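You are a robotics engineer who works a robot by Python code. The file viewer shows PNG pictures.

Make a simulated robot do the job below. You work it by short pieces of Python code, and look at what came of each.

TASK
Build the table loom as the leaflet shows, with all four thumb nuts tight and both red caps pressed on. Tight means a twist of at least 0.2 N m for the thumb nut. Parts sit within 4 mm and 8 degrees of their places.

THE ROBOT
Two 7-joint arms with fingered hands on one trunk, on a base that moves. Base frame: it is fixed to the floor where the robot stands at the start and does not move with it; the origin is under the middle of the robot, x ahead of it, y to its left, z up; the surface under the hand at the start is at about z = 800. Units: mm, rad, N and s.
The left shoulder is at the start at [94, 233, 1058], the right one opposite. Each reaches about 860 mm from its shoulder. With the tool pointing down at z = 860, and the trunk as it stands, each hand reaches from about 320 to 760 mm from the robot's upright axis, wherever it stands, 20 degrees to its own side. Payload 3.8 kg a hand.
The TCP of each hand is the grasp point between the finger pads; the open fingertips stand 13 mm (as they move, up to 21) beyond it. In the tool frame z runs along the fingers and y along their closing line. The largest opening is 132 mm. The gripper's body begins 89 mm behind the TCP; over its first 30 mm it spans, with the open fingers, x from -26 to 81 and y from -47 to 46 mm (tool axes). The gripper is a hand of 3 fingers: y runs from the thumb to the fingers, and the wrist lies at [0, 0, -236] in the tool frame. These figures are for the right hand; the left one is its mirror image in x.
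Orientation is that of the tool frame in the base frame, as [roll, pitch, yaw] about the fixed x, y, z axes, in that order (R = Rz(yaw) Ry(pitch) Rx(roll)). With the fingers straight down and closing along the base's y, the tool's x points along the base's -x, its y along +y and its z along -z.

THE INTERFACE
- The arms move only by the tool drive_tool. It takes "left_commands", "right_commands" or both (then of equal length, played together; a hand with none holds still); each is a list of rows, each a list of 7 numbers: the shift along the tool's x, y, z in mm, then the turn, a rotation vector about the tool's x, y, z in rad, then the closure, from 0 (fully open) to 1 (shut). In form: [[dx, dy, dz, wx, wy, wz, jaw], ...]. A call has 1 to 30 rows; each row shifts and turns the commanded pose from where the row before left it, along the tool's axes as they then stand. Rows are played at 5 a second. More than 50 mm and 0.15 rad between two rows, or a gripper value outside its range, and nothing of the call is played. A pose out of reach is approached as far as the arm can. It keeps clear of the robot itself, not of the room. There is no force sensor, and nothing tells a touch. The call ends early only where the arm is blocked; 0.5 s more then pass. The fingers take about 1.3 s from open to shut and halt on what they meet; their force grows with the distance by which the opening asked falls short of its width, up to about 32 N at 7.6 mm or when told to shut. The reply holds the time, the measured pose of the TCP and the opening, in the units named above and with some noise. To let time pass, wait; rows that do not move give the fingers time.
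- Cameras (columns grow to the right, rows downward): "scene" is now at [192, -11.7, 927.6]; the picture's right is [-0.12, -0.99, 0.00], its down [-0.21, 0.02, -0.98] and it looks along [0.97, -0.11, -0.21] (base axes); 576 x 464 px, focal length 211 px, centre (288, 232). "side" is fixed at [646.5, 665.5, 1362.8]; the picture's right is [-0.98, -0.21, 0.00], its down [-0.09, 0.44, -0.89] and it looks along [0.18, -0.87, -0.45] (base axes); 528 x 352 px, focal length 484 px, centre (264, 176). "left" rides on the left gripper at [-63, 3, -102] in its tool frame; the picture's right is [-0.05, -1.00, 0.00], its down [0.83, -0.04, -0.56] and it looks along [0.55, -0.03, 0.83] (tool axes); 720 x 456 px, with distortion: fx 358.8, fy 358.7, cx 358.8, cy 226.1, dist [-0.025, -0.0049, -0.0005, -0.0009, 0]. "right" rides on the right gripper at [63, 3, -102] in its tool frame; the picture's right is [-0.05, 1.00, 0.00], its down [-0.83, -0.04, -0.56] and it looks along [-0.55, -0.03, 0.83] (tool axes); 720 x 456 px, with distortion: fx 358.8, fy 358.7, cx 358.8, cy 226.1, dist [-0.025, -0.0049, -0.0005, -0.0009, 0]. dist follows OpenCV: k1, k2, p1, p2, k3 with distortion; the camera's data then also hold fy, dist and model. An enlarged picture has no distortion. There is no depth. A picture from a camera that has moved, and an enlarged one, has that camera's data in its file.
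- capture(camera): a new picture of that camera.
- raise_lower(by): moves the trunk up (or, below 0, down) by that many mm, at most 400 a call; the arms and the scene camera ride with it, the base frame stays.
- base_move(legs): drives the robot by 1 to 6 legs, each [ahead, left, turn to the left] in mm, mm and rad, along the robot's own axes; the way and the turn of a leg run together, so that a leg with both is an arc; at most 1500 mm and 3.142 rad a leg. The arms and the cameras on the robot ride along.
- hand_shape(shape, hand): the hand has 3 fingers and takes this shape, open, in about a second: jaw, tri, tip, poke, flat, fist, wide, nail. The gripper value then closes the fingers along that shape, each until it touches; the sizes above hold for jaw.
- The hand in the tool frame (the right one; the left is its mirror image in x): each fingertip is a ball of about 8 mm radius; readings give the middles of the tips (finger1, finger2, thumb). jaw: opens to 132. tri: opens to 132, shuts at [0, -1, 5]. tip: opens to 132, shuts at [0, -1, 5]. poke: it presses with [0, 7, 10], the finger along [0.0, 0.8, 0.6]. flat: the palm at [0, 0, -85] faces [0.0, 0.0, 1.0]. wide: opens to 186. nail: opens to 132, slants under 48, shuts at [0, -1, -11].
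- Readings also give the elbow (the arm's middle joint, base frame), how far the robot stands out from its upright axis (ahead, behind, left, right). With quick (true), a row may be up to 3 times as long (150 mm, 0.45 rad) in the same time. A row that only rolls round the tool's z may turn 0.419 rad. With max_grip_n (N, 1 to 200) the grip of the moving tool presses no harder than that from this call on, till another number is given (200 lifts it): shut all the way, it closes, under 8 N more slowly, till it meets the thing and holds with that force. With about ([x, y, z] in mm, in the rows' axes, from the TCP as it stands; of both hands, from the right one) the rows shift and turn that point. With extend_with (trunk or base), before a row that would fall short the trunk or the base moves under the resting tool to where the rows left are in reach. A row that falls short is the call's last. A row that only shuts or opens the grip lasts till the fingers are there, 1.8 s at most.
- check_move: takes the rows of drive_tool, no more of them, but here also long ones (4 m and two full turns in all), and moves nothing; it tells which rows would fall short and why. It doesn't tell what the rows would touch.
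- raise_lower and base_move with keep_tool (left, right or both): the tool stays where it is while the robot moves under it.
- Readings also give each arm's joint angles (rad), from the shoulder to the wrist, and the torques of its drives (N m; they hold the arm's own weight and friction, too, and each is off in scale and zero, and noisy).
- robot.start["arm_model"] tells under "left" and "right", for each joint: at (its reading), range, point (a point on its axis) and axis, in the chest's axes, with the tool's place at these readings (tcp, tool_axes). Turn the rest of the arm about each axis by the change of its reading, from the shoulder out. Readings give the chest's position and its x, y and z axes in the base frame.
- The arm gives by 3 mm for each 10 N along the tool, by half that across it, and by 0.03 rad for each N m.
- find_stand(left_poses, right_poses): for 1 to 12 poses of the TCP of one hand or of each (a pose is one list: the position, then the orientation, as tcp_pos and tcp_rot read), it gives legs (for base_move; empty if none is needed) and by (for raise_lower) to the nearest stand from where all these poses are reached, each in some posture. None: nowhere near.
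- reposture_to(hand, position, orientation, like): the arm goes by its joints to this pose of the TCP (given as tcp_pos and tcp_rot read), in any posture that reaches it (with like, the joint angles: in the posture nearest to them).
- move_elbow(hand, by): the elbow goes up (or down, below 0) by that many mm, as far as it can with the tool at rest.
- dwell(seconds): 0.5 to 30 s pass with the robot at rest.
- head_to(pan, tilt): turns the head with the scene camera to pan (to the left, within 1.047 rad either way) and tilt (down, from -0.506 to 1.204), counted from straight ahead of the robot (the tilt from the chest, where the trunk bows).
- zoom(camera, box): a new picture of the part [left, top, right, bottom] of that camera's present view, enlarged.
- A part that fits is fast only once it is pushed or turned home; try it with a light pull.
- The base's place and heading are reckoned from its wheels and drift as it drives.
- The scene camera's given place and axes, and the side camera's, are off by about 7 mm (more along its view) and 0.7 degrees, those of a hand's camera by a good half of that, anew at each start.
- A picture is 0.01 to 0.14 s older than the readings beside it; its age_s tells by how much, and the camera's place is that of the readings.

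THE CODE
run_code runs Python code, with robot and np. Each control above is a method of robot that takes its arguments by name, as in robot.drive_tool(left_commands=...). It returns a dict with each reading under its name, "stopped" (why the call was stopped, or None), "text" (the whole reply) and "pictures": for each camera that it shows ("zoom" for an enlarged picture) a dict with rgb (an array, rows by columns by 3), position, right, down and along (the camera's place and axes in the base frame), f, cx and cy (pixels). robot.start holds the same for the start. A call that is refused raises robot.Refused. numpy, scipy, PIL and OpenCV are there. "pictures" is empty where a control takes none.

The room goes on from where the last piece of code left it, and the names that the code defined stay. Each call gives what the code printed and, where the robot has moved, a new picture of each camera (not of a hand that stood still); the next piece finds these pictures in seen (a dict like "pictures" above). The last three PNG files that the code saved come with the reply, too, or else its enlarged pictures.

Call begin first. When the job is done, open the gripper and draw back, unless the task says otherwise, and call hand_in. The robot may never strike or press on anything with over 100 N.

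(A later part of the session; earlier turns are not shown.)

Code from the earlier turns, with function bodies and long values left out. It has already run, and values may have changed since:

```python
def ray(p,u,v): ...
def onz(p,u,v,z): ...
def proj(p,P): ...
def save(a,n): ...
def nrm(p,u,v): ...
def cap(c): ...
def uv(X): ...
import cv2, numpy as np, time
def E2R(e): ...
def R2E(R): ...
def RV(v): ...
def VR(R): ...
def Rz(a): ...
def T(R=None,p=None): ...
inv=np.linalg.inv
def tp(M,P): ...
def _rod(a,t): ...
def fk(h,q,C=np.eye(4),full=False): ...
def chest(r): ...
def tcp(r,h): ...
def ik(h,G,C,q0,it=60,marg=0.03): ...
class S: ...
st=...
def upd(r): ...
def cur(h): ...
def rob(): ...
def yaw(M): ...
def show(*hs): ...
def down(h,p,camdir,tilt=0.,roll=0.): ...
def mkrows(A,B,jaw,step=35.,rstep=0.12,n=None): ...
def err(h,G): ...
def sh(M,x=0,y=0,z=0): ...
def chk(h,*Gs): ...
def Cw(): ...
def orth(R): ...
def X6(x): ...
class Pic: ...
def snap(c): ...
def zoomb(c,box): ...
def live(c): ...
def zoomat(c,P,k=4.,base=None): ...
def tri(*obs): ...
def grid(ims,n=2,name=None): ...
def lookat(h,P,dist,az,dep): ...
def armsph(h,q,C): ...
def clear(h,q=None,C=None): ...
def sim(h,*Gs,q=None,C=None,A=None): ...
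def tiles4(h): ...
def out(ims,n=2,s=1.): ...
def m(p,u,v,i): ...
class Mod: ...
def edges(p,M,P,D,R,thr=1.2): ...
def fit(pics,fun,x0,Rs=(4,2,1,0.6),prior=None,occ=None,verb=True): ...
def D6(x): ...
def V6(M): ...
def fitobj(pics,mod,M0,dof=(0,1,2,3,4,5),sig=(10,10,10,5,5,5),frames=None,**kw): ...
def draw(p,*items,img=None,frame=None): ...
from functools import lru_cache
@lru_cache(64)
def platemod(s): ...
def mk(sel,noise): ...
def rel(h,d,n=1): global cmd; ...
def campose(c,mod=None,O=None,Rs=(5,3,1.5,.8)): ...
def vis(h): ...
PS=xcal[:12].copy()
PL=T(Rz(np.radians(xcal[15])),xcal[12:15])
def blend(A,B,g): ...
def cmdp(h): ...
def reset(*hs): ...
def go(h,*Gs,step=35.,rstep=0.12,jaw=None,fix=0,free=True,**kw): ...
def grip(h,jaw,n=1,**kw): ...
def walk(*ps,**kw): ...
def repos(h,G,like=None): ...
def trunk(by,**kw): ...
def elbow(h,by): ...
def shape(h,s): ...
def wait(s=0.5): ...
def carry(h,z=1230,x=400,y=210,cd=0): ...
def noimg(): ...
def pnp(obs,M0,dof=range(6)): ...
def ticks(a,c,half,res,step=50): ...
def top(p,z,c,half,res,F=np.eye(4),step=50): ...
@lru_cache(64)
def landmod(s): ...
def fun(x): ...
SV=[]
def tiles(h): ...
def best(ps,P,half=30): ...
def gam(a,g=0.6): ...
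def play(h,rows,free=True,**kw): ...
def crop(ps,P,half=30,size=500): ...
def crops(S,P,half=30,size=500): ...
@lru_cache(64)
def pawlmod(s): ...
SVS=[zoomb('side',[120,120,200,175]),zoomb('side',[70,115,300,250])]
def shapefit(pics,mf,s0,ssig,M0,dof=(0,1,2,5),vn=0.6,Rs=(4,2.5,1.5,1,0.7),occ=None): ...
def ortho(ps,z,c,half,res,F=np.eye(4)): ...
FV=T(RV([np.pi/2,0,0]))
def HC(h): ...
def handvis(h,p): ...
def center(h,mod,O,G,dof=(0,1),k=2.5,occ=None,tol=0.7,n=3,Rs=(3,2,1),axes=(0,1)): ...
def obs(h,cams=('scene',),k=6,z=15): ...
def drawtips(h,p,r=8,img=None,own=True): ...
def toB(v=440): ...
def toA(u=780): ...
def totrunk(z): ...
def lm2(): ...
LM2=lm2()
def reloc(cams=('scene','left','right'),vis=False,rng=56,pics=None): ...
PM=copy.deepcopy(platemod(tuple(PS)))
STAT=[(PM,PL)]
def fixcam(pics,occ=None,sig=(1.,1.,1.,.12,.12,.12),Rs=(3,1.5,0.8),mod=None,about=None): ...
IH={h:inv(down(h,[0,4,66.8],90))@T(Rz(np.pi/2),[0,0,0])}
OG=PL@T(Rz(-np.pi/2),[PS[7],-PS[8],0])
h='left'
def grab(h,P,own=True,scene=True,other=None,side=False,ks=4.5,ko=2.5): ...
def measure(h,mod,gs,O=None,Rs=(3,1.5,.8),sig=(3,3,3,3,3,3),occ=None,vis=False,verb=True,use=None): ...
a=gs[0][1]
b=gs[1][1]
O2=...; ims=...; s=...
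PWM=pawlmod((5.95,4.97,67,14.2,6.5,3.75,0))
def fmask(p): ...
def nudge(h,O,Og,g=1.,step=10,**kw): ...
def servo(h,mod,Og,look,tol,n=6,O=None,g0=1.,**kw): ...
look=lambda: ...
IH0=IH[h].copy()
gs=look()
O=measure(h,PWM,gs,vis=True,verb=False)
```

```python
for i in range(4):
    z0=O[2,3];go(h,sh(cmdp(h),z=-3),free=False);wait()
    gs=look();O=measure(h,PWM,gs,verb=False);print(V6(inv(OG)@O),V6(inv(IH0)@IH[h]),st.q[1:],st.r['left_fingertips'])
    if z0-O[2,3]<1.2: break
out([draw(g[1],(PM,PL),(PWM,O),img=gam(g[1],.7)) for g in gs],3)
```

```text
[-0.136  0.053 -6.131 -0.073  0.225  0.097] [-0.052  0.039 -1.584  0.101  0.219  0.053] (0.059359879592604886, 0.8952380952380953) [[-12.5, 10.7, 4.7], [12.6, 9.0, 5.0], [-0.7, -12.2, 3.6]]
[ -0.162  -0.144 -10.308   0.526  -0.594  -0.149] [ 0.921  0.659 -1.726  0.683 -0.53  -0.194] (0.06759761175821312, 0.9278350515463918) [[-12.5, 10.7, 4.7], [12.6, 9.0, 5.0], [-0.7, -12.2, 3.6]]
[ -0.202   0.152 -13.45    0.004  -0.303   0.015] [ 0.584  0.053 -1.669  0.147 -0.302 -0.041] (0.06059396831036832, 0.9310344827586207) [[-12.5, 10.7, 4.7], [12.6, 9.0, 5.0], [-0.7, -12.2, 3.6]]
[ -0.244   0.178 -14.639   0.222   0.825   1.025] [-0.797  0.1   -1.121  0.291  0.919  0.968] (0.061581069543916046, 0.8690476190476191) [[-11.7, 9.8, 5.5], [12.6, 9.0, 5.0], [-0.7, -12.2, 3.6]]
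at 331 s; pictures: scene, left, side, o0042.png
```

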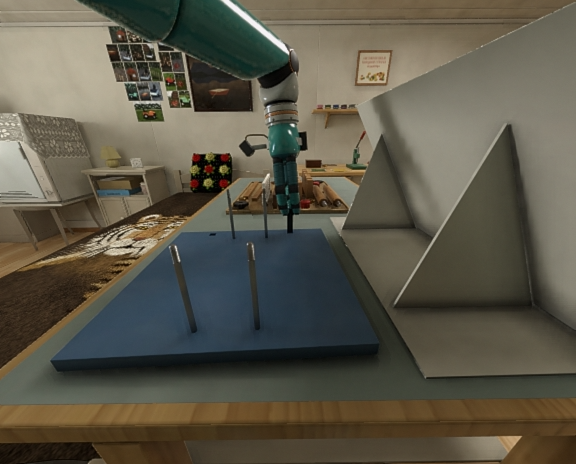

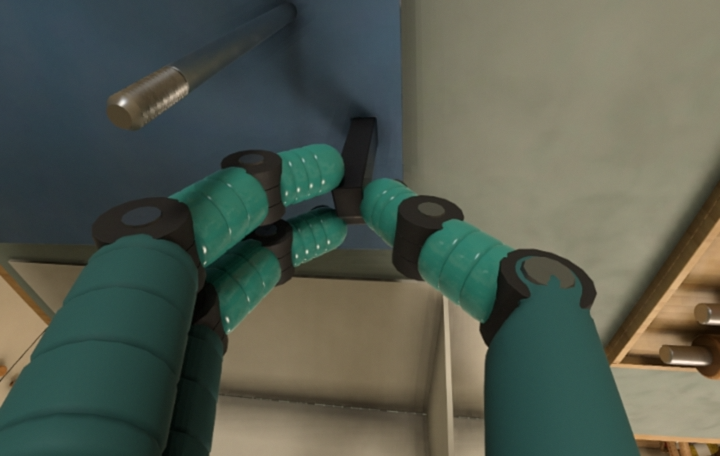

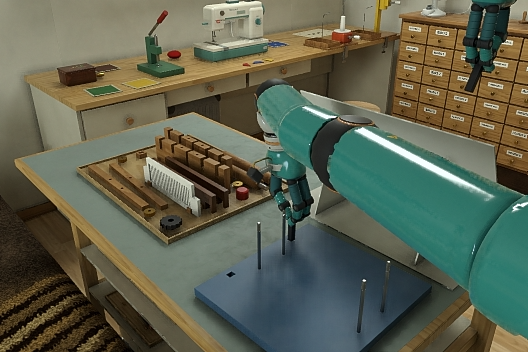

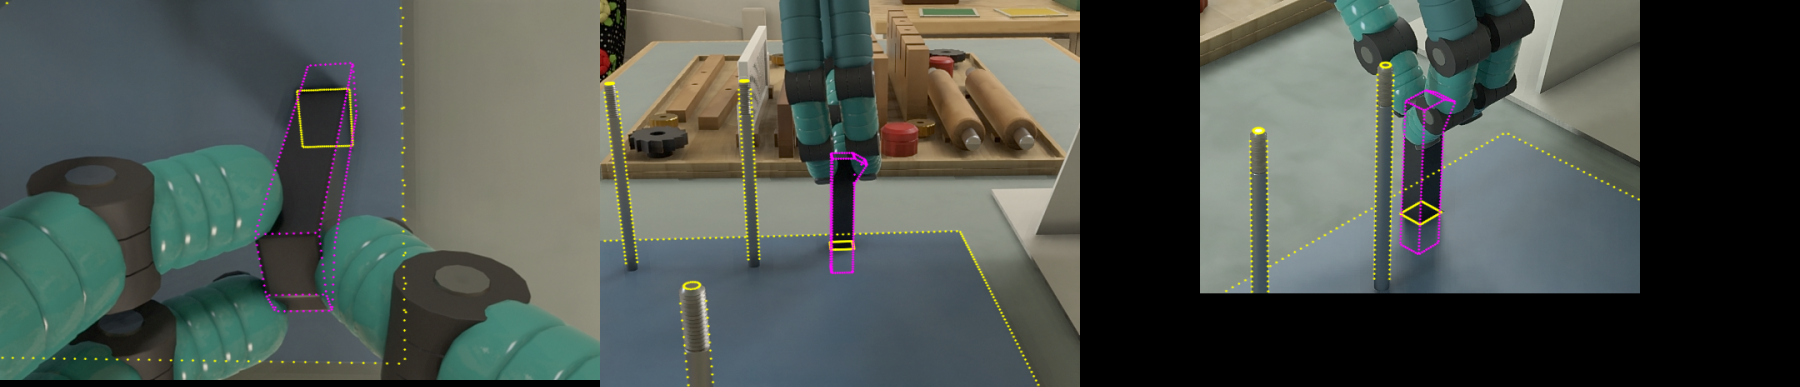

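```python
h='left'
grip(h,0.8);go(h,sh(cmdp(h),z=40),step=12);wait()
gs=look()
for g in gs: fixcam(g,occ=[(PWM,O)])
O=fitobj([g[1] for g in gs],PWM,O,Rs=(2,1,.7),occ=STAT);print(V6(inv(OG)@O));PAWL=[O]
out([draw(g[1],(PM,PL),(PWM,O),img=gam(g[1],.7)) for g in gs],3)
go(h,sh(cmdp(h),z=70),jaw=0);go(h,down(h,[200,520,1030],-60),down(h,[130,700,1100],-30))
walk((-312,470,0));reloc(rng=16);show()
h='right'
# first guess of the wedged pawl in the right hand, from its own camera
p=zoomat(h,tp(cur(h),[0,0,10]),3);out(gam(p))
```

```text
fit n=156 med=0.079 in=0.81
[ -0.159   0.087 -14.766  -0.021  -0.002   2.354]
reloc dx -0.6 dy 0.9 da 0.01 n=608 med=0.46 in=0.36 peak 1.48
robot [-310.  470.] -0.2 chest z 1134.6 out [491.0, 280.0, 584.0, 520.0] t 340.9
left [ 131.2  839.1 1097.8] x [ 0.864 -0.504 -0.002] z [-0.002  0.    -1.   ] w 131.2 q [ 2.04  1.65 -1.31  1.77  1.94 -1.81 -1.47] elb [-119.  986. 1258.]
right [  88.8  259.2 1174.1] x [-1.     0.006  0.001] z [-0.001  0.001 -1.   ] w 0.0 q [ 2.11  1.3  -0.98  1.84  2.1  -2.   -0.38] elb [ -34.   26. 1274.]
at 341 s; pictures: scene, right, left, side, o0043.png, o0044.png
```

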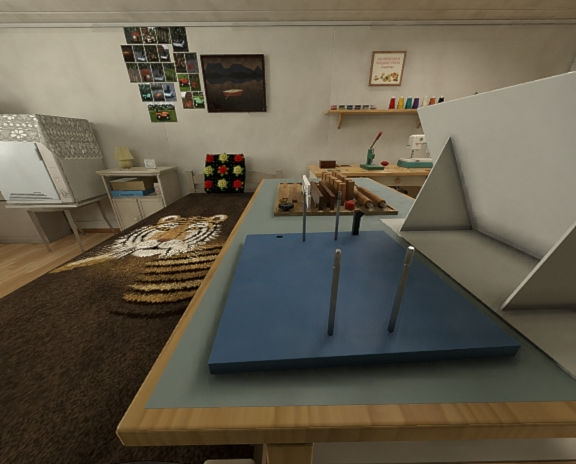

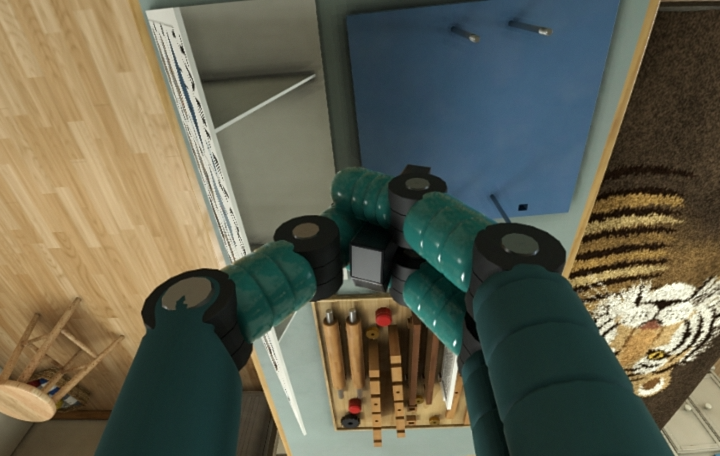

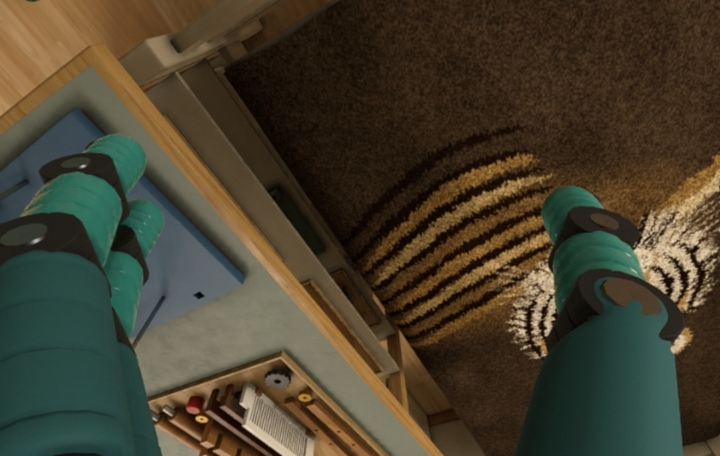

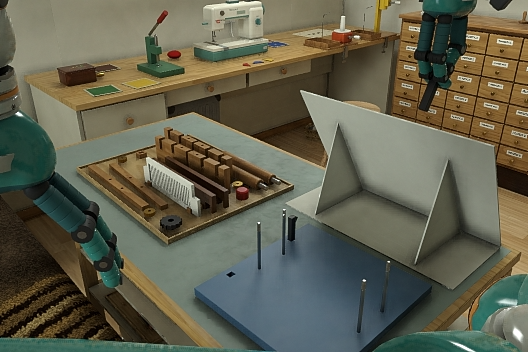

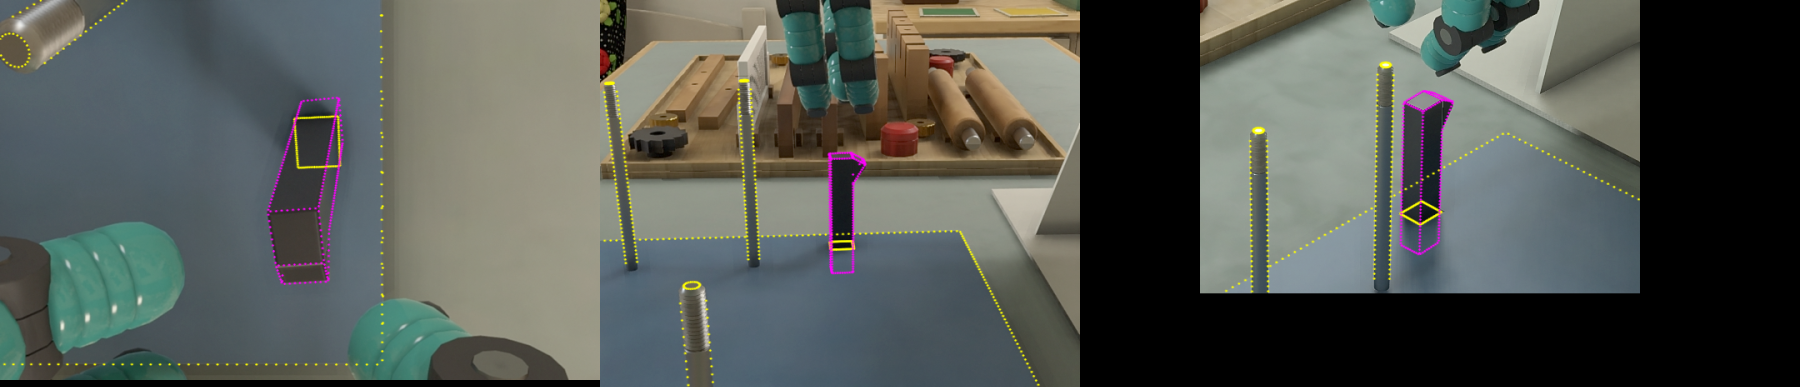

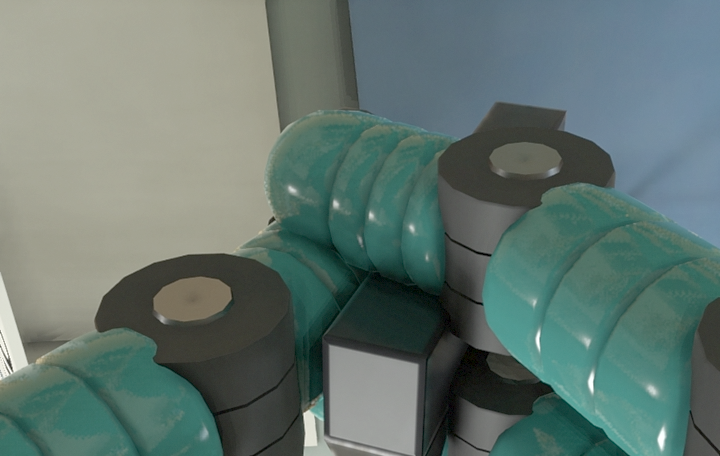

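```python
h='right'
H=handvis(h,p);O0=H@T(RV([-np.radians(22),0,0])@np.diag([-1,1,-1.]),[0,24,40])
O=pnp([(p,[-5.95,-4.97,0],496,102),(p,[-5.95,4.97,0],566,111),(p,[-5.95,-4.97,67],323,338),(p,[-5.95,4.97,67],426,358),(p,[5.95,-4.97,67],326,441)],O0)
IH[h]=inv(H)@O;print(IH[h])
STAT=[(PM,PL),(PWM,PAWL[0])]
OG=PL@T(Rz(np.pi/2),[PS[7],PS[8],0])
G=sh(OG,z=15)@inv(IH[h]);print(G,sim(h,down(h,[180,420,1120],40),sh(G,z=120),G))
go(h,down(h,[180,420,1120],40),sh(G,z=120));print(clear(h));go(h,sh(G,z=40),step=20);wait()
look=lambda:grab(h,(cur(h)@IH[h])[:3,3]+[0,0,25],side=True)
gs=look();O=measure(h,PWM,gs,Rs=(4,2.5,1.5,.8),vis=True);print(V6(inv(OG)@O),st.sd)
```

```text
pnp rms px 0.24
[[-0.997 -0.017  0.082 -5.21 ]
 [-0.044  0.938 -0.345 24.789]
 [-0.071 -0.347 -0.935 41.192]
 [ 0.     0.     0.     1.   ]]
[[  0.062  -0.935   0.35  312.445]
 [ -0.995  -0.086  -0.055 486.423]
 [  0.082  -0.345  -0.935 881.842]
 [  0.      0.      0.      1.   ]] [(np.float64(0.0), 81, array([ 2.09,  0.76, -1.05,  1.43,  1.81, -1.93, -1.06])), (np.float64(0.0), 56, array([ 2.  ,  0.5 , -1.26,  1.19,  1.33, -1.56, -2.11])), (np.float64(0.1), 13, array([ 1.83,  0.46, -1.35,  1.21,  1.2 , -1.39, -2.03]))]
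70.56557582518636
  cam right [-0.42 -1.19 -0.22  0.09 -0.03 -0.  ] n=94 med=0.07 in=0.91
  cam scene [ 0.17  0.1  -0.43 -0.02  0.06  0.04] n=457 med=0.12 in=0.76
  cam side [-0.02  0.04 -0.06  0.    0.   -0.01] n=354 med=0.08 in=0.83
fit n=114 med=0.104 in=0.79
[-1.981  4.536 54.358  4.83   0.389 -1.193] [0.114 0.187 0.117 0.258 0.177 0.699]
at 346 s; pictures: scene, right, side, o0045.png
```

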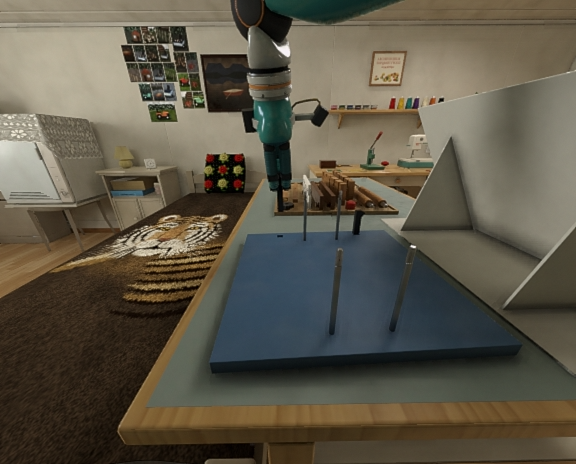

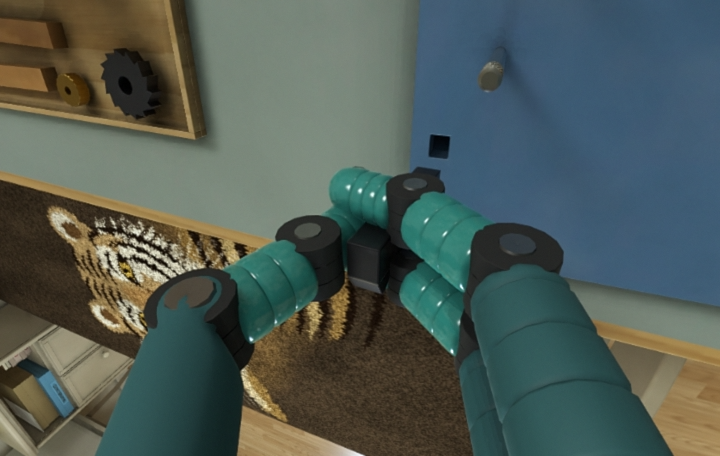

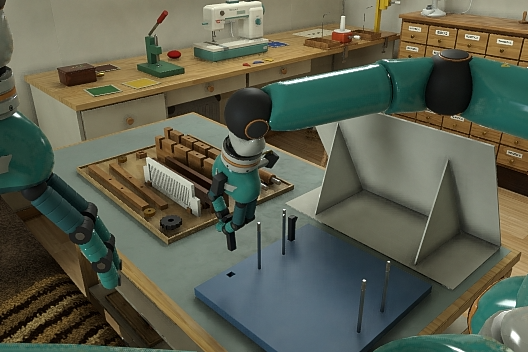

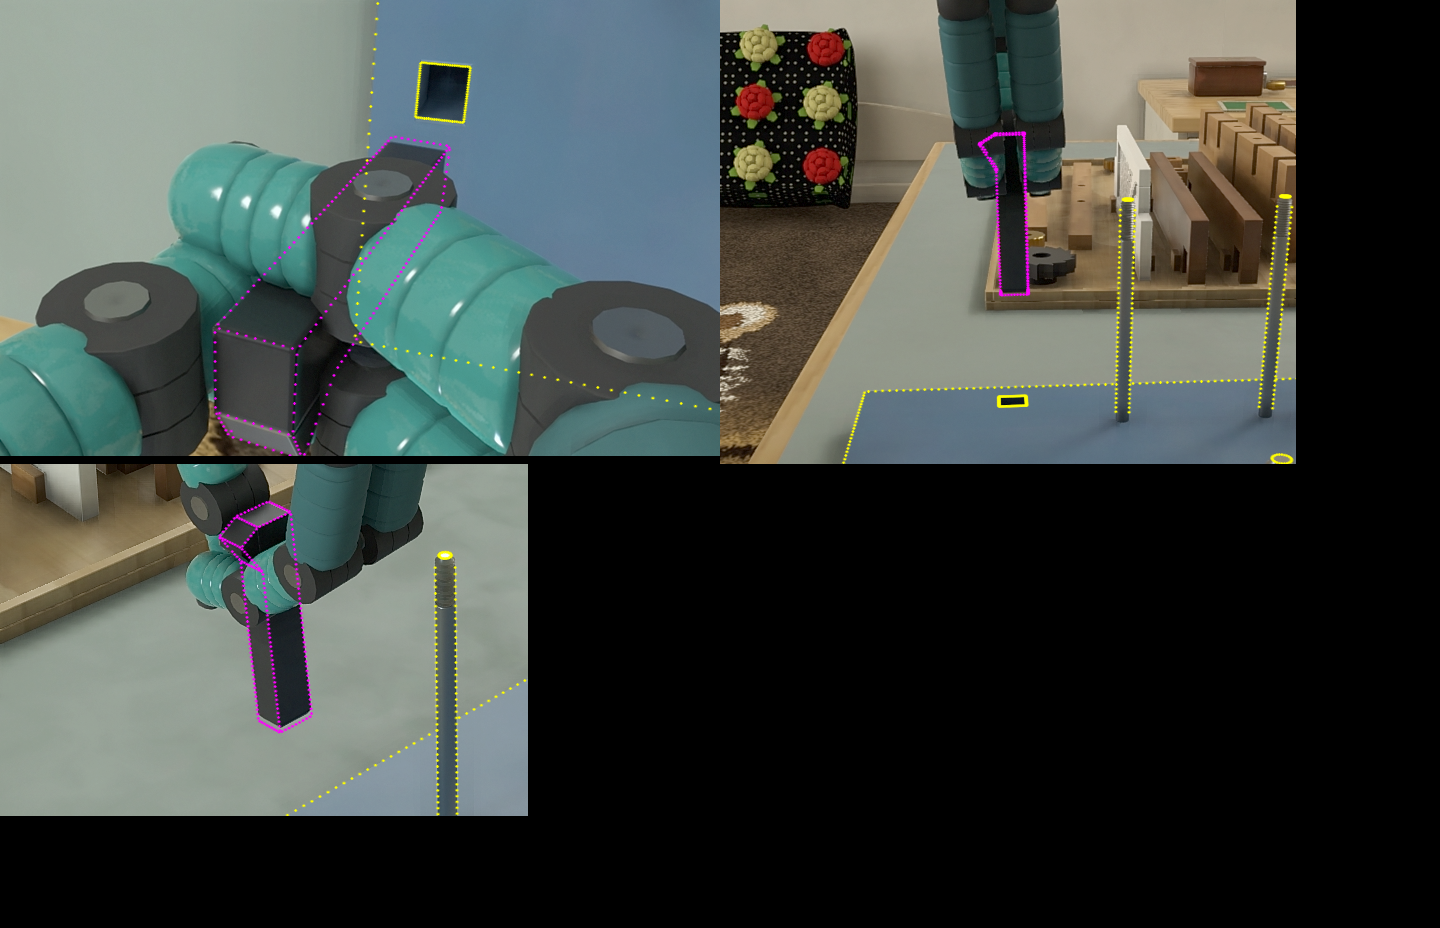

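```python
s,O,ims=shapefit([g[1] for g in gs],pawlmod,[5.95,4.97,65.5,14.2,6.5,3.75,0],[.1,.1,2,.3,.3,.3,1],O@T(None,[0,0,1.5]),dof=range(6),vn=0.15,Rs=(1.5,1,.6),occ=STAT);print(s,V6(inv(OG)@O))
PWM=pawlmod(tuple(s));IH[h]=inv(handvis(h,gs[0][0]))@O
PAWL[0]=PAWL[0]@T(None,[0,0,67-s[2]]);STAT=[(PM,PL),(PWM,PAWL[0])]
elbow(h,70);print(clear(h),st.r['right_elbow'])
O=servo(h,PWM,sh(OG,z=12),look,np.array([1,1,1.5,1,1,1]),n=3,O=cur(h)@IH[h]);print(clear(h))
O=servo(h,PWM,sh(OG,z=2.2),look,np.array([.3,.35,1.1,.8,.8,.8]),n=8,O=O);print(clear(h))
gs=look();O=measure(h,PWM,gs,vis=True,verb=False);print(V6(inv(OG)@O))
```

```text
fit n=121 med=0.064 in=0.86
[ 5.884  4.955 65.327 14.2    6.488  3.73   0.   ] [-1.976  4.379 55.948  4.894  0.392 -1.71 ]
95.70357167335706 [523.1, -34.5, 1237.6]
  e [-2.01 -0.27  2.13  1.15  0.03 -0.45] n=117 med=0.07 in=0.88
  e [-0.6  -0.37  0.63  0.36  0.09 -0.02] n=114 med=0.06 in=0.89
88.81968464062635
  e [-0.11  0.28  0.47 -0.17  0.06 -0.01] n=112 med=0.06 in=0.88
86.16424706521858
[-0.105  0.285  2.651 -0.14   0.08  -0.058]
at 352 s; pictures: scene, right, side, o0046.png
```

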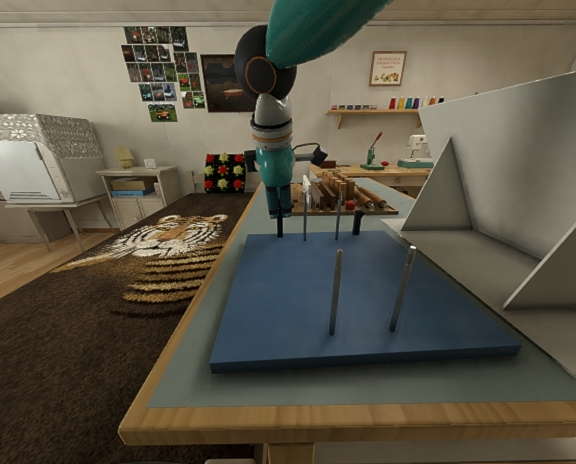

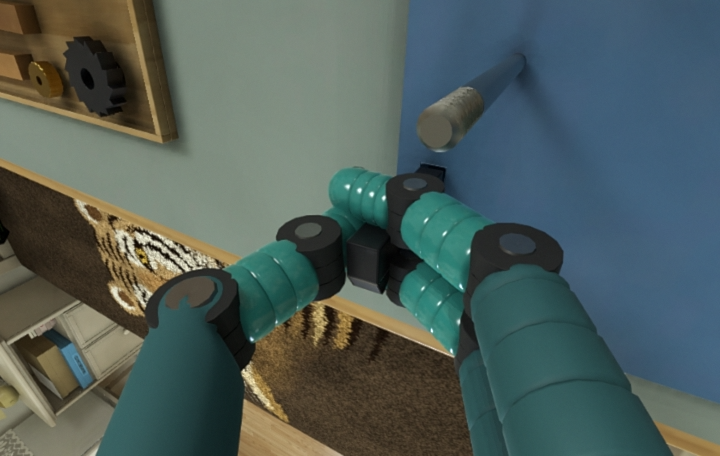

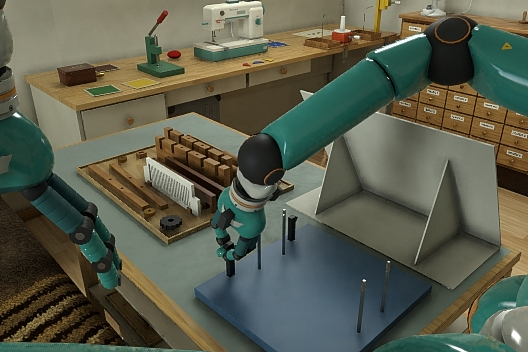

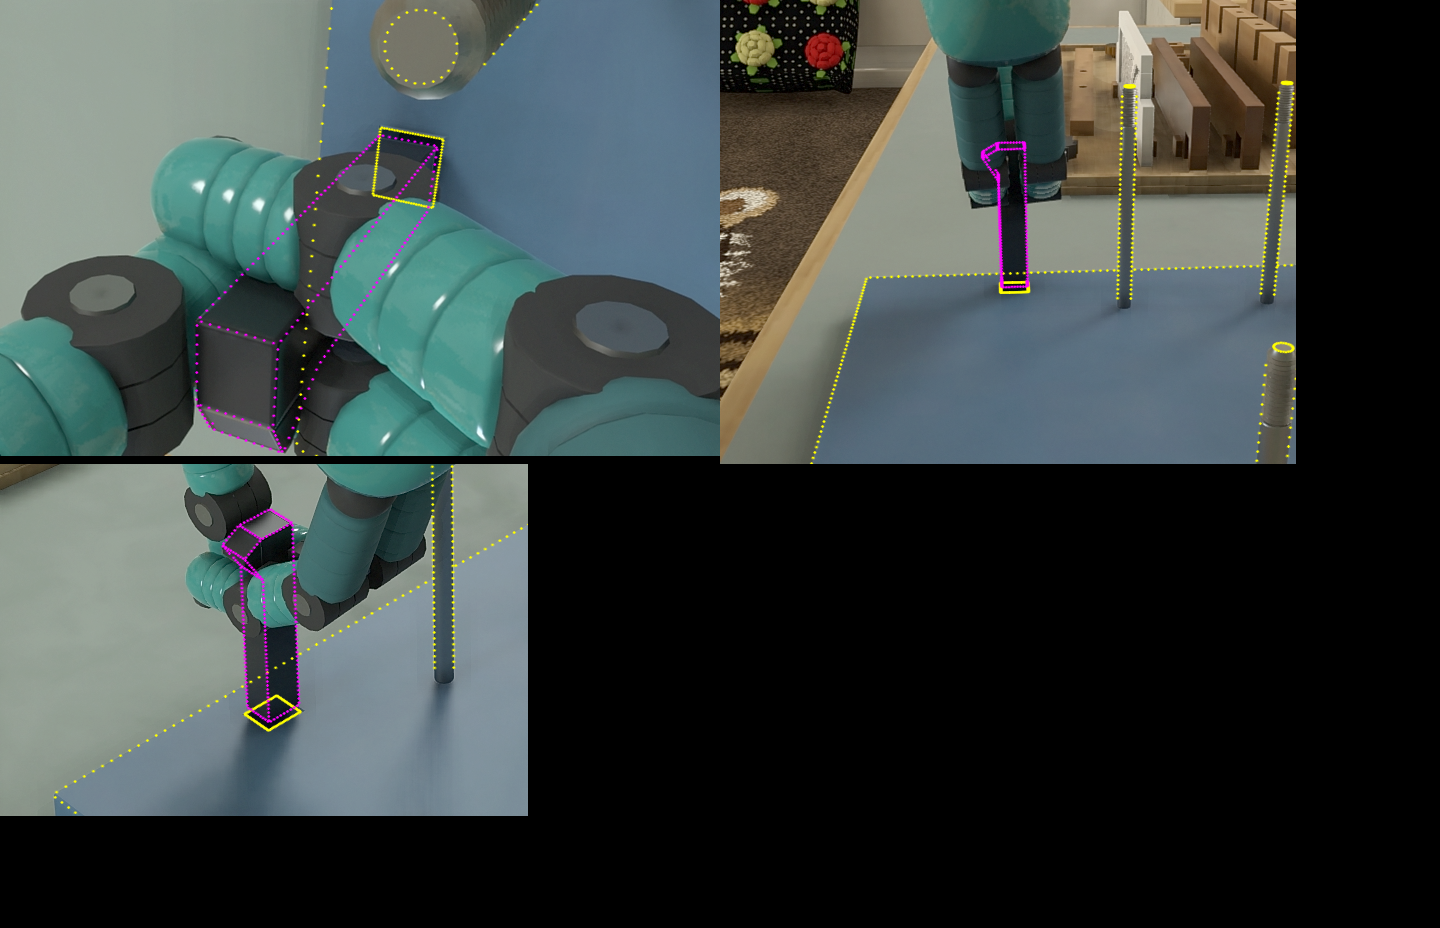

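```python
IH0=IH[h].copy()
def descend(h,mod,OG,look,O,steps,zend,**kw):
    for d in steps:
        z0=(inv(OG)@O)[2,3];d=min(d,z0-zend)
        if d<0.7: break
        go(h,sh(cmdp(h),z=-d),free=False,step=5);wait()
        st.gs=look();O=measure(h,mod,st.gs,verb=False,**kw);e=V6(inv(OG)@O);print('  e',e.round(2),'slip',V6(inv(IH0)@IH[h]).round(1),'in=%.2f'%st.q[2])
        if z0-e[2]<d-max(1.8,0.25*d): print('  stalled');break
    return O
O=descend(h,PWM,OG,look,O,[5.5,4,3,3],-13.0)
out([draw(g[1],(PM,PL),(PWM,O),img=gam(g[1],.7)) for g in st.gs],3)
```

```text
e [-0.27  0.05 -3.21 -0.37  0.25 -0.03] slip [-0.3 -0.1  0.1 -0.2  0.2 -0. ] in=0.85
  e [ 0.04  0.49 -7.38 -0.67  1.09  0.26] slip [-1.2 -0.3  0.3 -0.6  1.1  0.3] in=0.83
  e [ 0.02  0.2  -9.35 -1.01  1.14  0.47] slip [-1.1 -0.7  0.1 -0.9  1.1  0.4] in=0.82
  e [  0.    -0.07 -12.4   -0.19   1.19   0.76] slip [-1.2  0.   0.3 -0.1  1.2  0.8] in=0.86
at 357 s; pictures: scene, right, side, o0047.png
```

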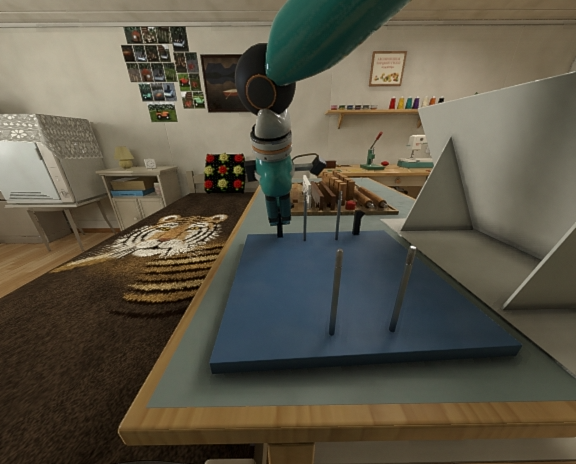

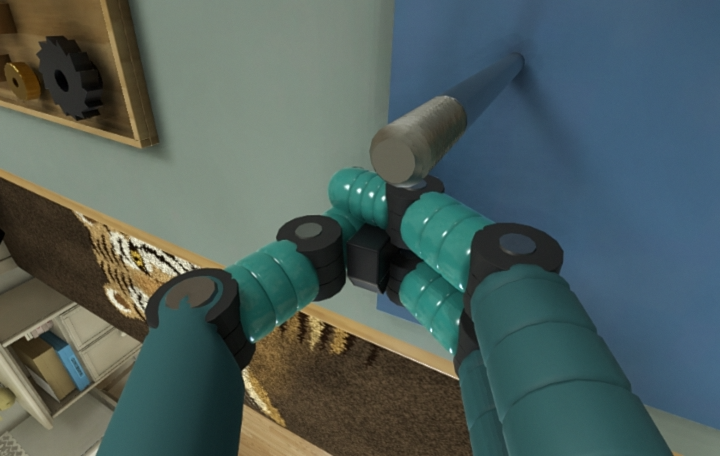

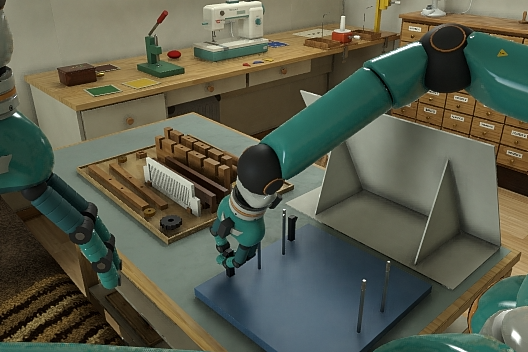

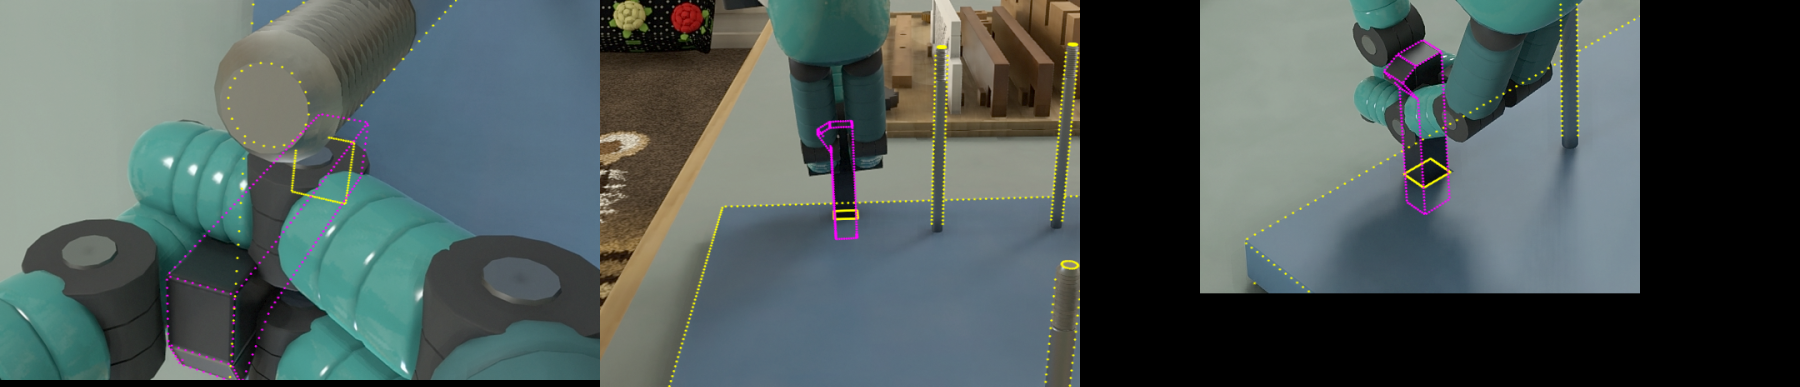

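```python
for j in (0.93,0.86,0.79,0.72): grip(h,j)
wait();print(st.r['right_fingertips'])
gs=look()
for g in gs: fixcam(g,occ=[(PWM,O)])
O=fitobj([g[1] for g in gs],PWM,O,Rs=(2,1,.7),occ=STAT);print(V6(inv(OG)@O))
out([draw(g[1],(PM,PL),(PWM,O),img=gam(g[1],.7)) for g in gs],3)
```

```text
[[11.1, 27.6, 5.8], [-11.5, 27.2, 5.1], [-1.0, -27.9, 3.4]]
fit n=71 med=0.125 in=0.87
[  0.369   0.044 -12.759  -0.11   -0.13   -2.141]
at 361 s; pictures: scene, right, side, o0048.png
```

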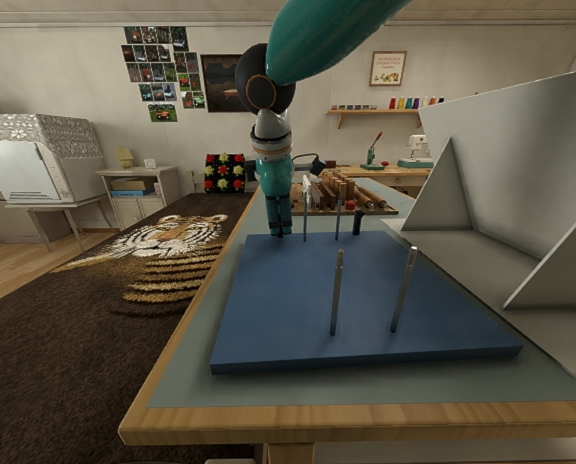

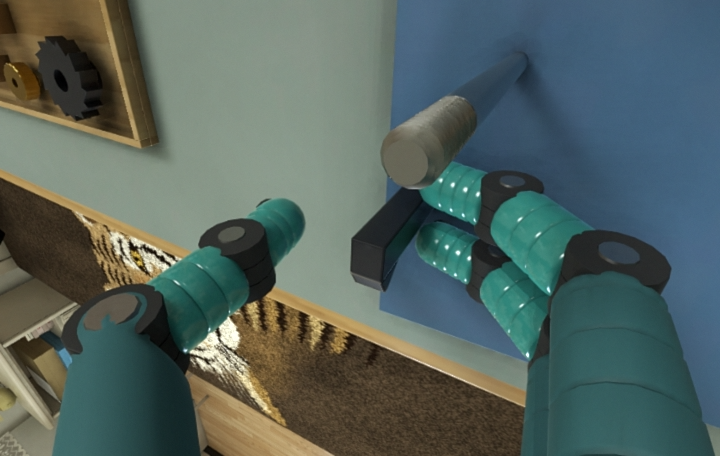

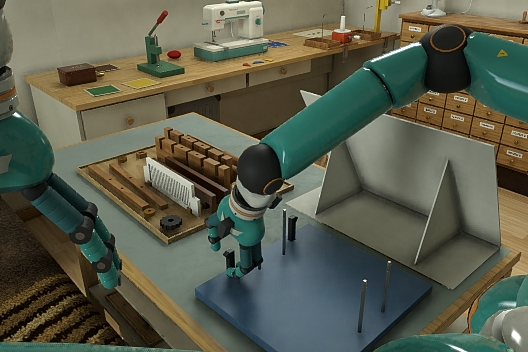

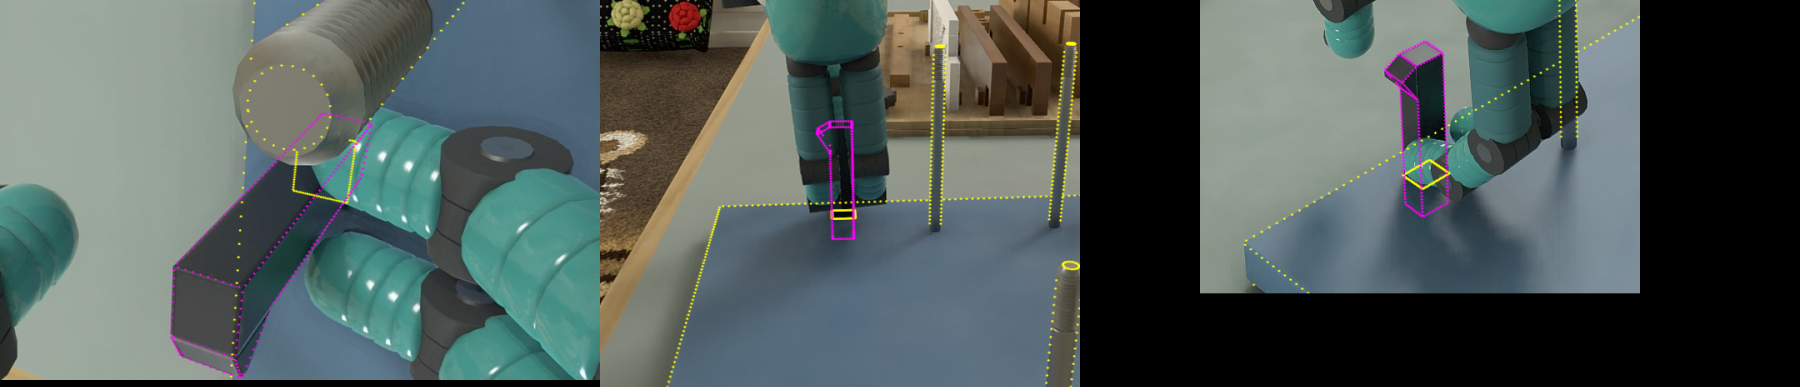

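```python
h='right'
go(h,sh(cmdp(h),x=-6,z=15),step=6,free=False);go(h,sh(cmdp(h),z=70,x=-5),step=15);go(h,sh(cmdp(h),z=50),jaw=0)
go(h,down(h,[200,450,1080],60),down(h,[110,330,1150],10));print(clear(h))
PAWL=[inv(PL)@PAWL[0],inv(PL)@O]
def replate(vis=True,Rs=(5,3,1.5,.8),occ=None):
    global PL,LM2
    sd=[zoomb('side',[185,200,445,352]),zoomb('side',[185,195,335,295]),zoomb('side',[300,245,450,345])]
    M=fitobj(sd,PM,PL,dof=(0,1,5),Rs=Rs,occ=occ);print('plate moved',V6(inv(PL)@M).round(2));PL=M;LM2=lm2()
    return sd
sd=replate()
STAT=[(PM,PL)]+[(PWM,PL@p) for p in PAWL]
out([draw(p,*STAT) for p in sd],3);print([V6(p) for p in PAWL])
```

```text
109.76180916419861
fit n=557 med=0.086 in=0.85
plate moved [-0.9  -0.19  0.    0.    0.    0.14]
[array([134.258, -79.893, -13.094,  -0.018,   0.015, -87.646]), array([134.126,  80.421, -12.759,   0.016,  -0.188,  87.859])]
at 369 s; pictures: scene, right, side, o0049.png
```

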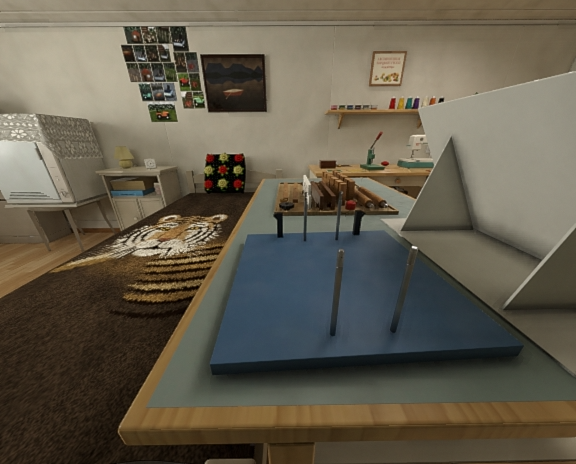

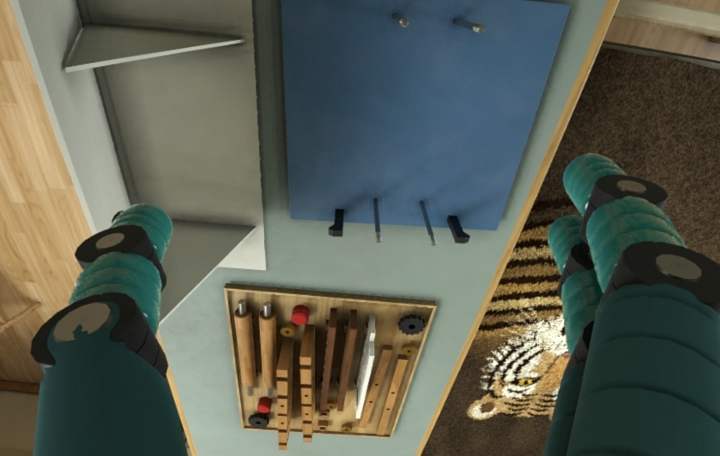

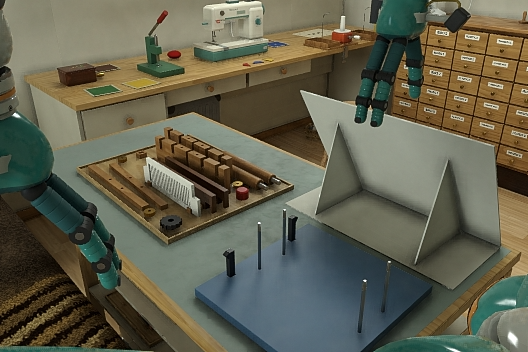

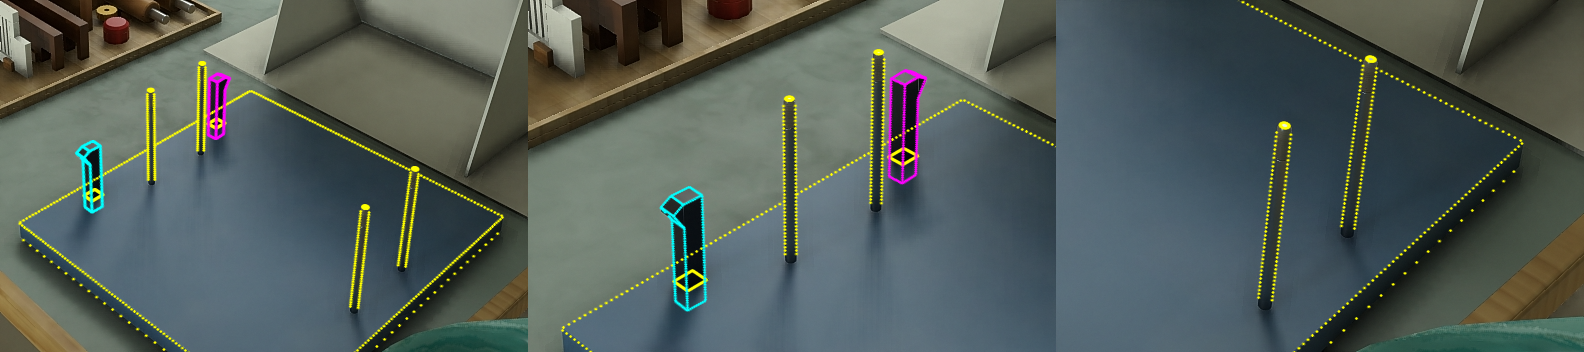

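```python
go('left',carry('left',1175));go('right',carry('right',1175));totrunk(1180);toA(760)
@lru_cache(64)
def sidemod(s):
    L,t,H,xr,wr,dr,xc,wc,dc,wh,dh,hr=s;m=Mod()
    N=[(xr,wr,dr),(xc,wc,dc),(0,wh,dh),(-xc,wc,dc),(-xr,wr,dr)];prof=[(-L,0),(L,0),(L,H)];ns=[24,8];xe=L
    for x,w,d in N:
        prof+=[(x+w,H),(x+w,H-d),(x-w,H-d),(x-w,H)];ns+=[5,4,2,4];m.box([x+w,-t,0],[xe,t,H]).box([x-w-1,-t,0],[x+w+1,t,H-d]);xe=x-w
    prof+=[(-L,H)];ns+=[4,8];m.box([-L,-t,0],[xe,t,H]);m.prism(prof,-t,t,ns,4)
    for x in (-32,32): m.circ([x,0,H],[0,0,1],hr,10)
    return m
@lru_cache(64)
def barmod(s):
    L,t,H,xn,wn,dn=s;m=Mod()
    m.prism([(-L,0),(-xn-wn,0),(-xn-wn,dn),(-xn+wn,dn),(-xn+wn,0),(xn-wn,0),(xn-wn,dn),(xn+wn,dn),(xn+wn,0),(L,0),(L,H),(-L,H)],-t,t,[2,4,4,4,20,4,4,4,2,8,30,8],4)
    return m.box([-L,-t,dn],[L,t,H]).box([-L,-t,0],[-xn-wn,t,H]).box([xn+wn,-t,0],[L,t,H]).box([-xn+wn,-t,0],[xn-wn,t,H])
def shapefitG(groups,mf,s0,ssig,M0s,dof=(0,1,2,5),vs=(.6,.6,.6,.07,.07,.07),Rs=(4,2.5,1.5,1,0.7),occ=None):
    """one shape, one pose, pics grouped by view"""
    dof=list(dof);n=len(s0);k=len(dof);Cs=[inv(g[0].pose()) for g in groups];pics=[p for g in groups for p in g]
    def O(x): y=np.zeros(6);y[dof]=x[n:n+k];return M0s@D6(y)
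    def fun(x):
        o=O(x);Ms=[]
        for i,(g,C) in enumerate(zip(groups,Cs)): Ms+=[D6(x[n+k+6*i:n+k+6*i+6])@C@o]*len(g)
        return mf(tuple(x[:n])),Ms
    x0=np.r_[s0,np.zeros(k+6*len(groups))];sg=np.r_[ssig,[8]*k,list(vs)*len(groups)]
    x=fit(pics,fun,x0,Rs=Rs,prior=lambda x:(x-x0)/sg,occ=occ);mod,Ms=fun(x);print(x[:n].round(2),V6(O(x)).round(2))
    return x[:n],O(x)
SVG=[c[1:] for c in SV]
ss=np.array([145,9,70,118,6.35,30,62,6.35,24,4.35,50,3.5])
SD=[T(Rz(np.radians(-.2)),[741,256,806.5]),T(Rz(np.radians(2.4)),[701,301.7,806.5])]
rol=Mod().cyl([525,180,822],[725,180,822],13).cyl([525,220,822],[725,220,822],13)
ss,SD[0]=shapefitG(SVG,sidemod,ss,[1]*12,SD[0],occ=[(rol,np.eye(4)),(sidemod(tuple(ss)),SD[1])],Rs=(3,2,1.2,.7))
SM=sidemod(tuple(ss))
_,SD[1]=shapefitG(SVG,sidemod,ss,[.01]*12,SD[1],occ=[(rol,np.eye(4)),(SM,SD[0])],Rs=(3,2,1.2,.7))
SVG2=SVG[:4]+[[SVS[1]]]
bs=np.array([128,6,48,110,9.4,24]);BR=[T(None,[639,333,806.5]),T(None,[639,367,806.5])]
out([gam(top(SVS[1],-339,(640,835),(150,40),0.18,FV,step=10),.6),gam(top(SV[1],-361,(640,835),(150,40),0.18,FV,step=10),.6),draw(crop(SV[0],[720,290,850],190,900),(SM,SD[0]),(SM,SD[1]))[250:700]],1)
```

```text
reloc dx 17.9 dy -6.7 da -1.03 n=690 med=0.55 in=0.33 peak 2.10
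robot [ 763. -422.] 90.5 chest z 1178.1 out [448.0, 280.0, 500.0, 507.0] t 396.4
left [ 557.3  -22.6 1225.9] x [0.003 1.    0.001] z [-0.002  0.001 -1.   ] w 131.2 q [ 1.93  1.18 -0.99  1.7   2.03 -2.01 -0.47] elb [ 333. -166. 1322.]
right [ 975.5  -24.4 1226.1] x [ 0.002 -1.    -0.   ] z [-0.002 -0.    -1.   ] w 132.3 q [ 1.95  1.21 -1.02  1.71  2.05 -2.   -0.48] elb [1197. -170. 1327.]
fit n=1359 med=0.037 in=0.96
[144.85   9.    69.79 117.91   6.36  30.05  61.96   6.34  23.94   4.44  49.94   3.54] [740.76 255.49 808.42   0.     0.    -0.11]
fit n=1199 med=0.047 in=0.95
[144.85   9.01  69.79 117.91   6.36  30.05  61.96   6.34  23.94   4.44  49.94   3.54] [700.98 300.95 808.23   0.     0.     2.71]
at 396 s; pictures: scene, right, left, side, o0050.png
```

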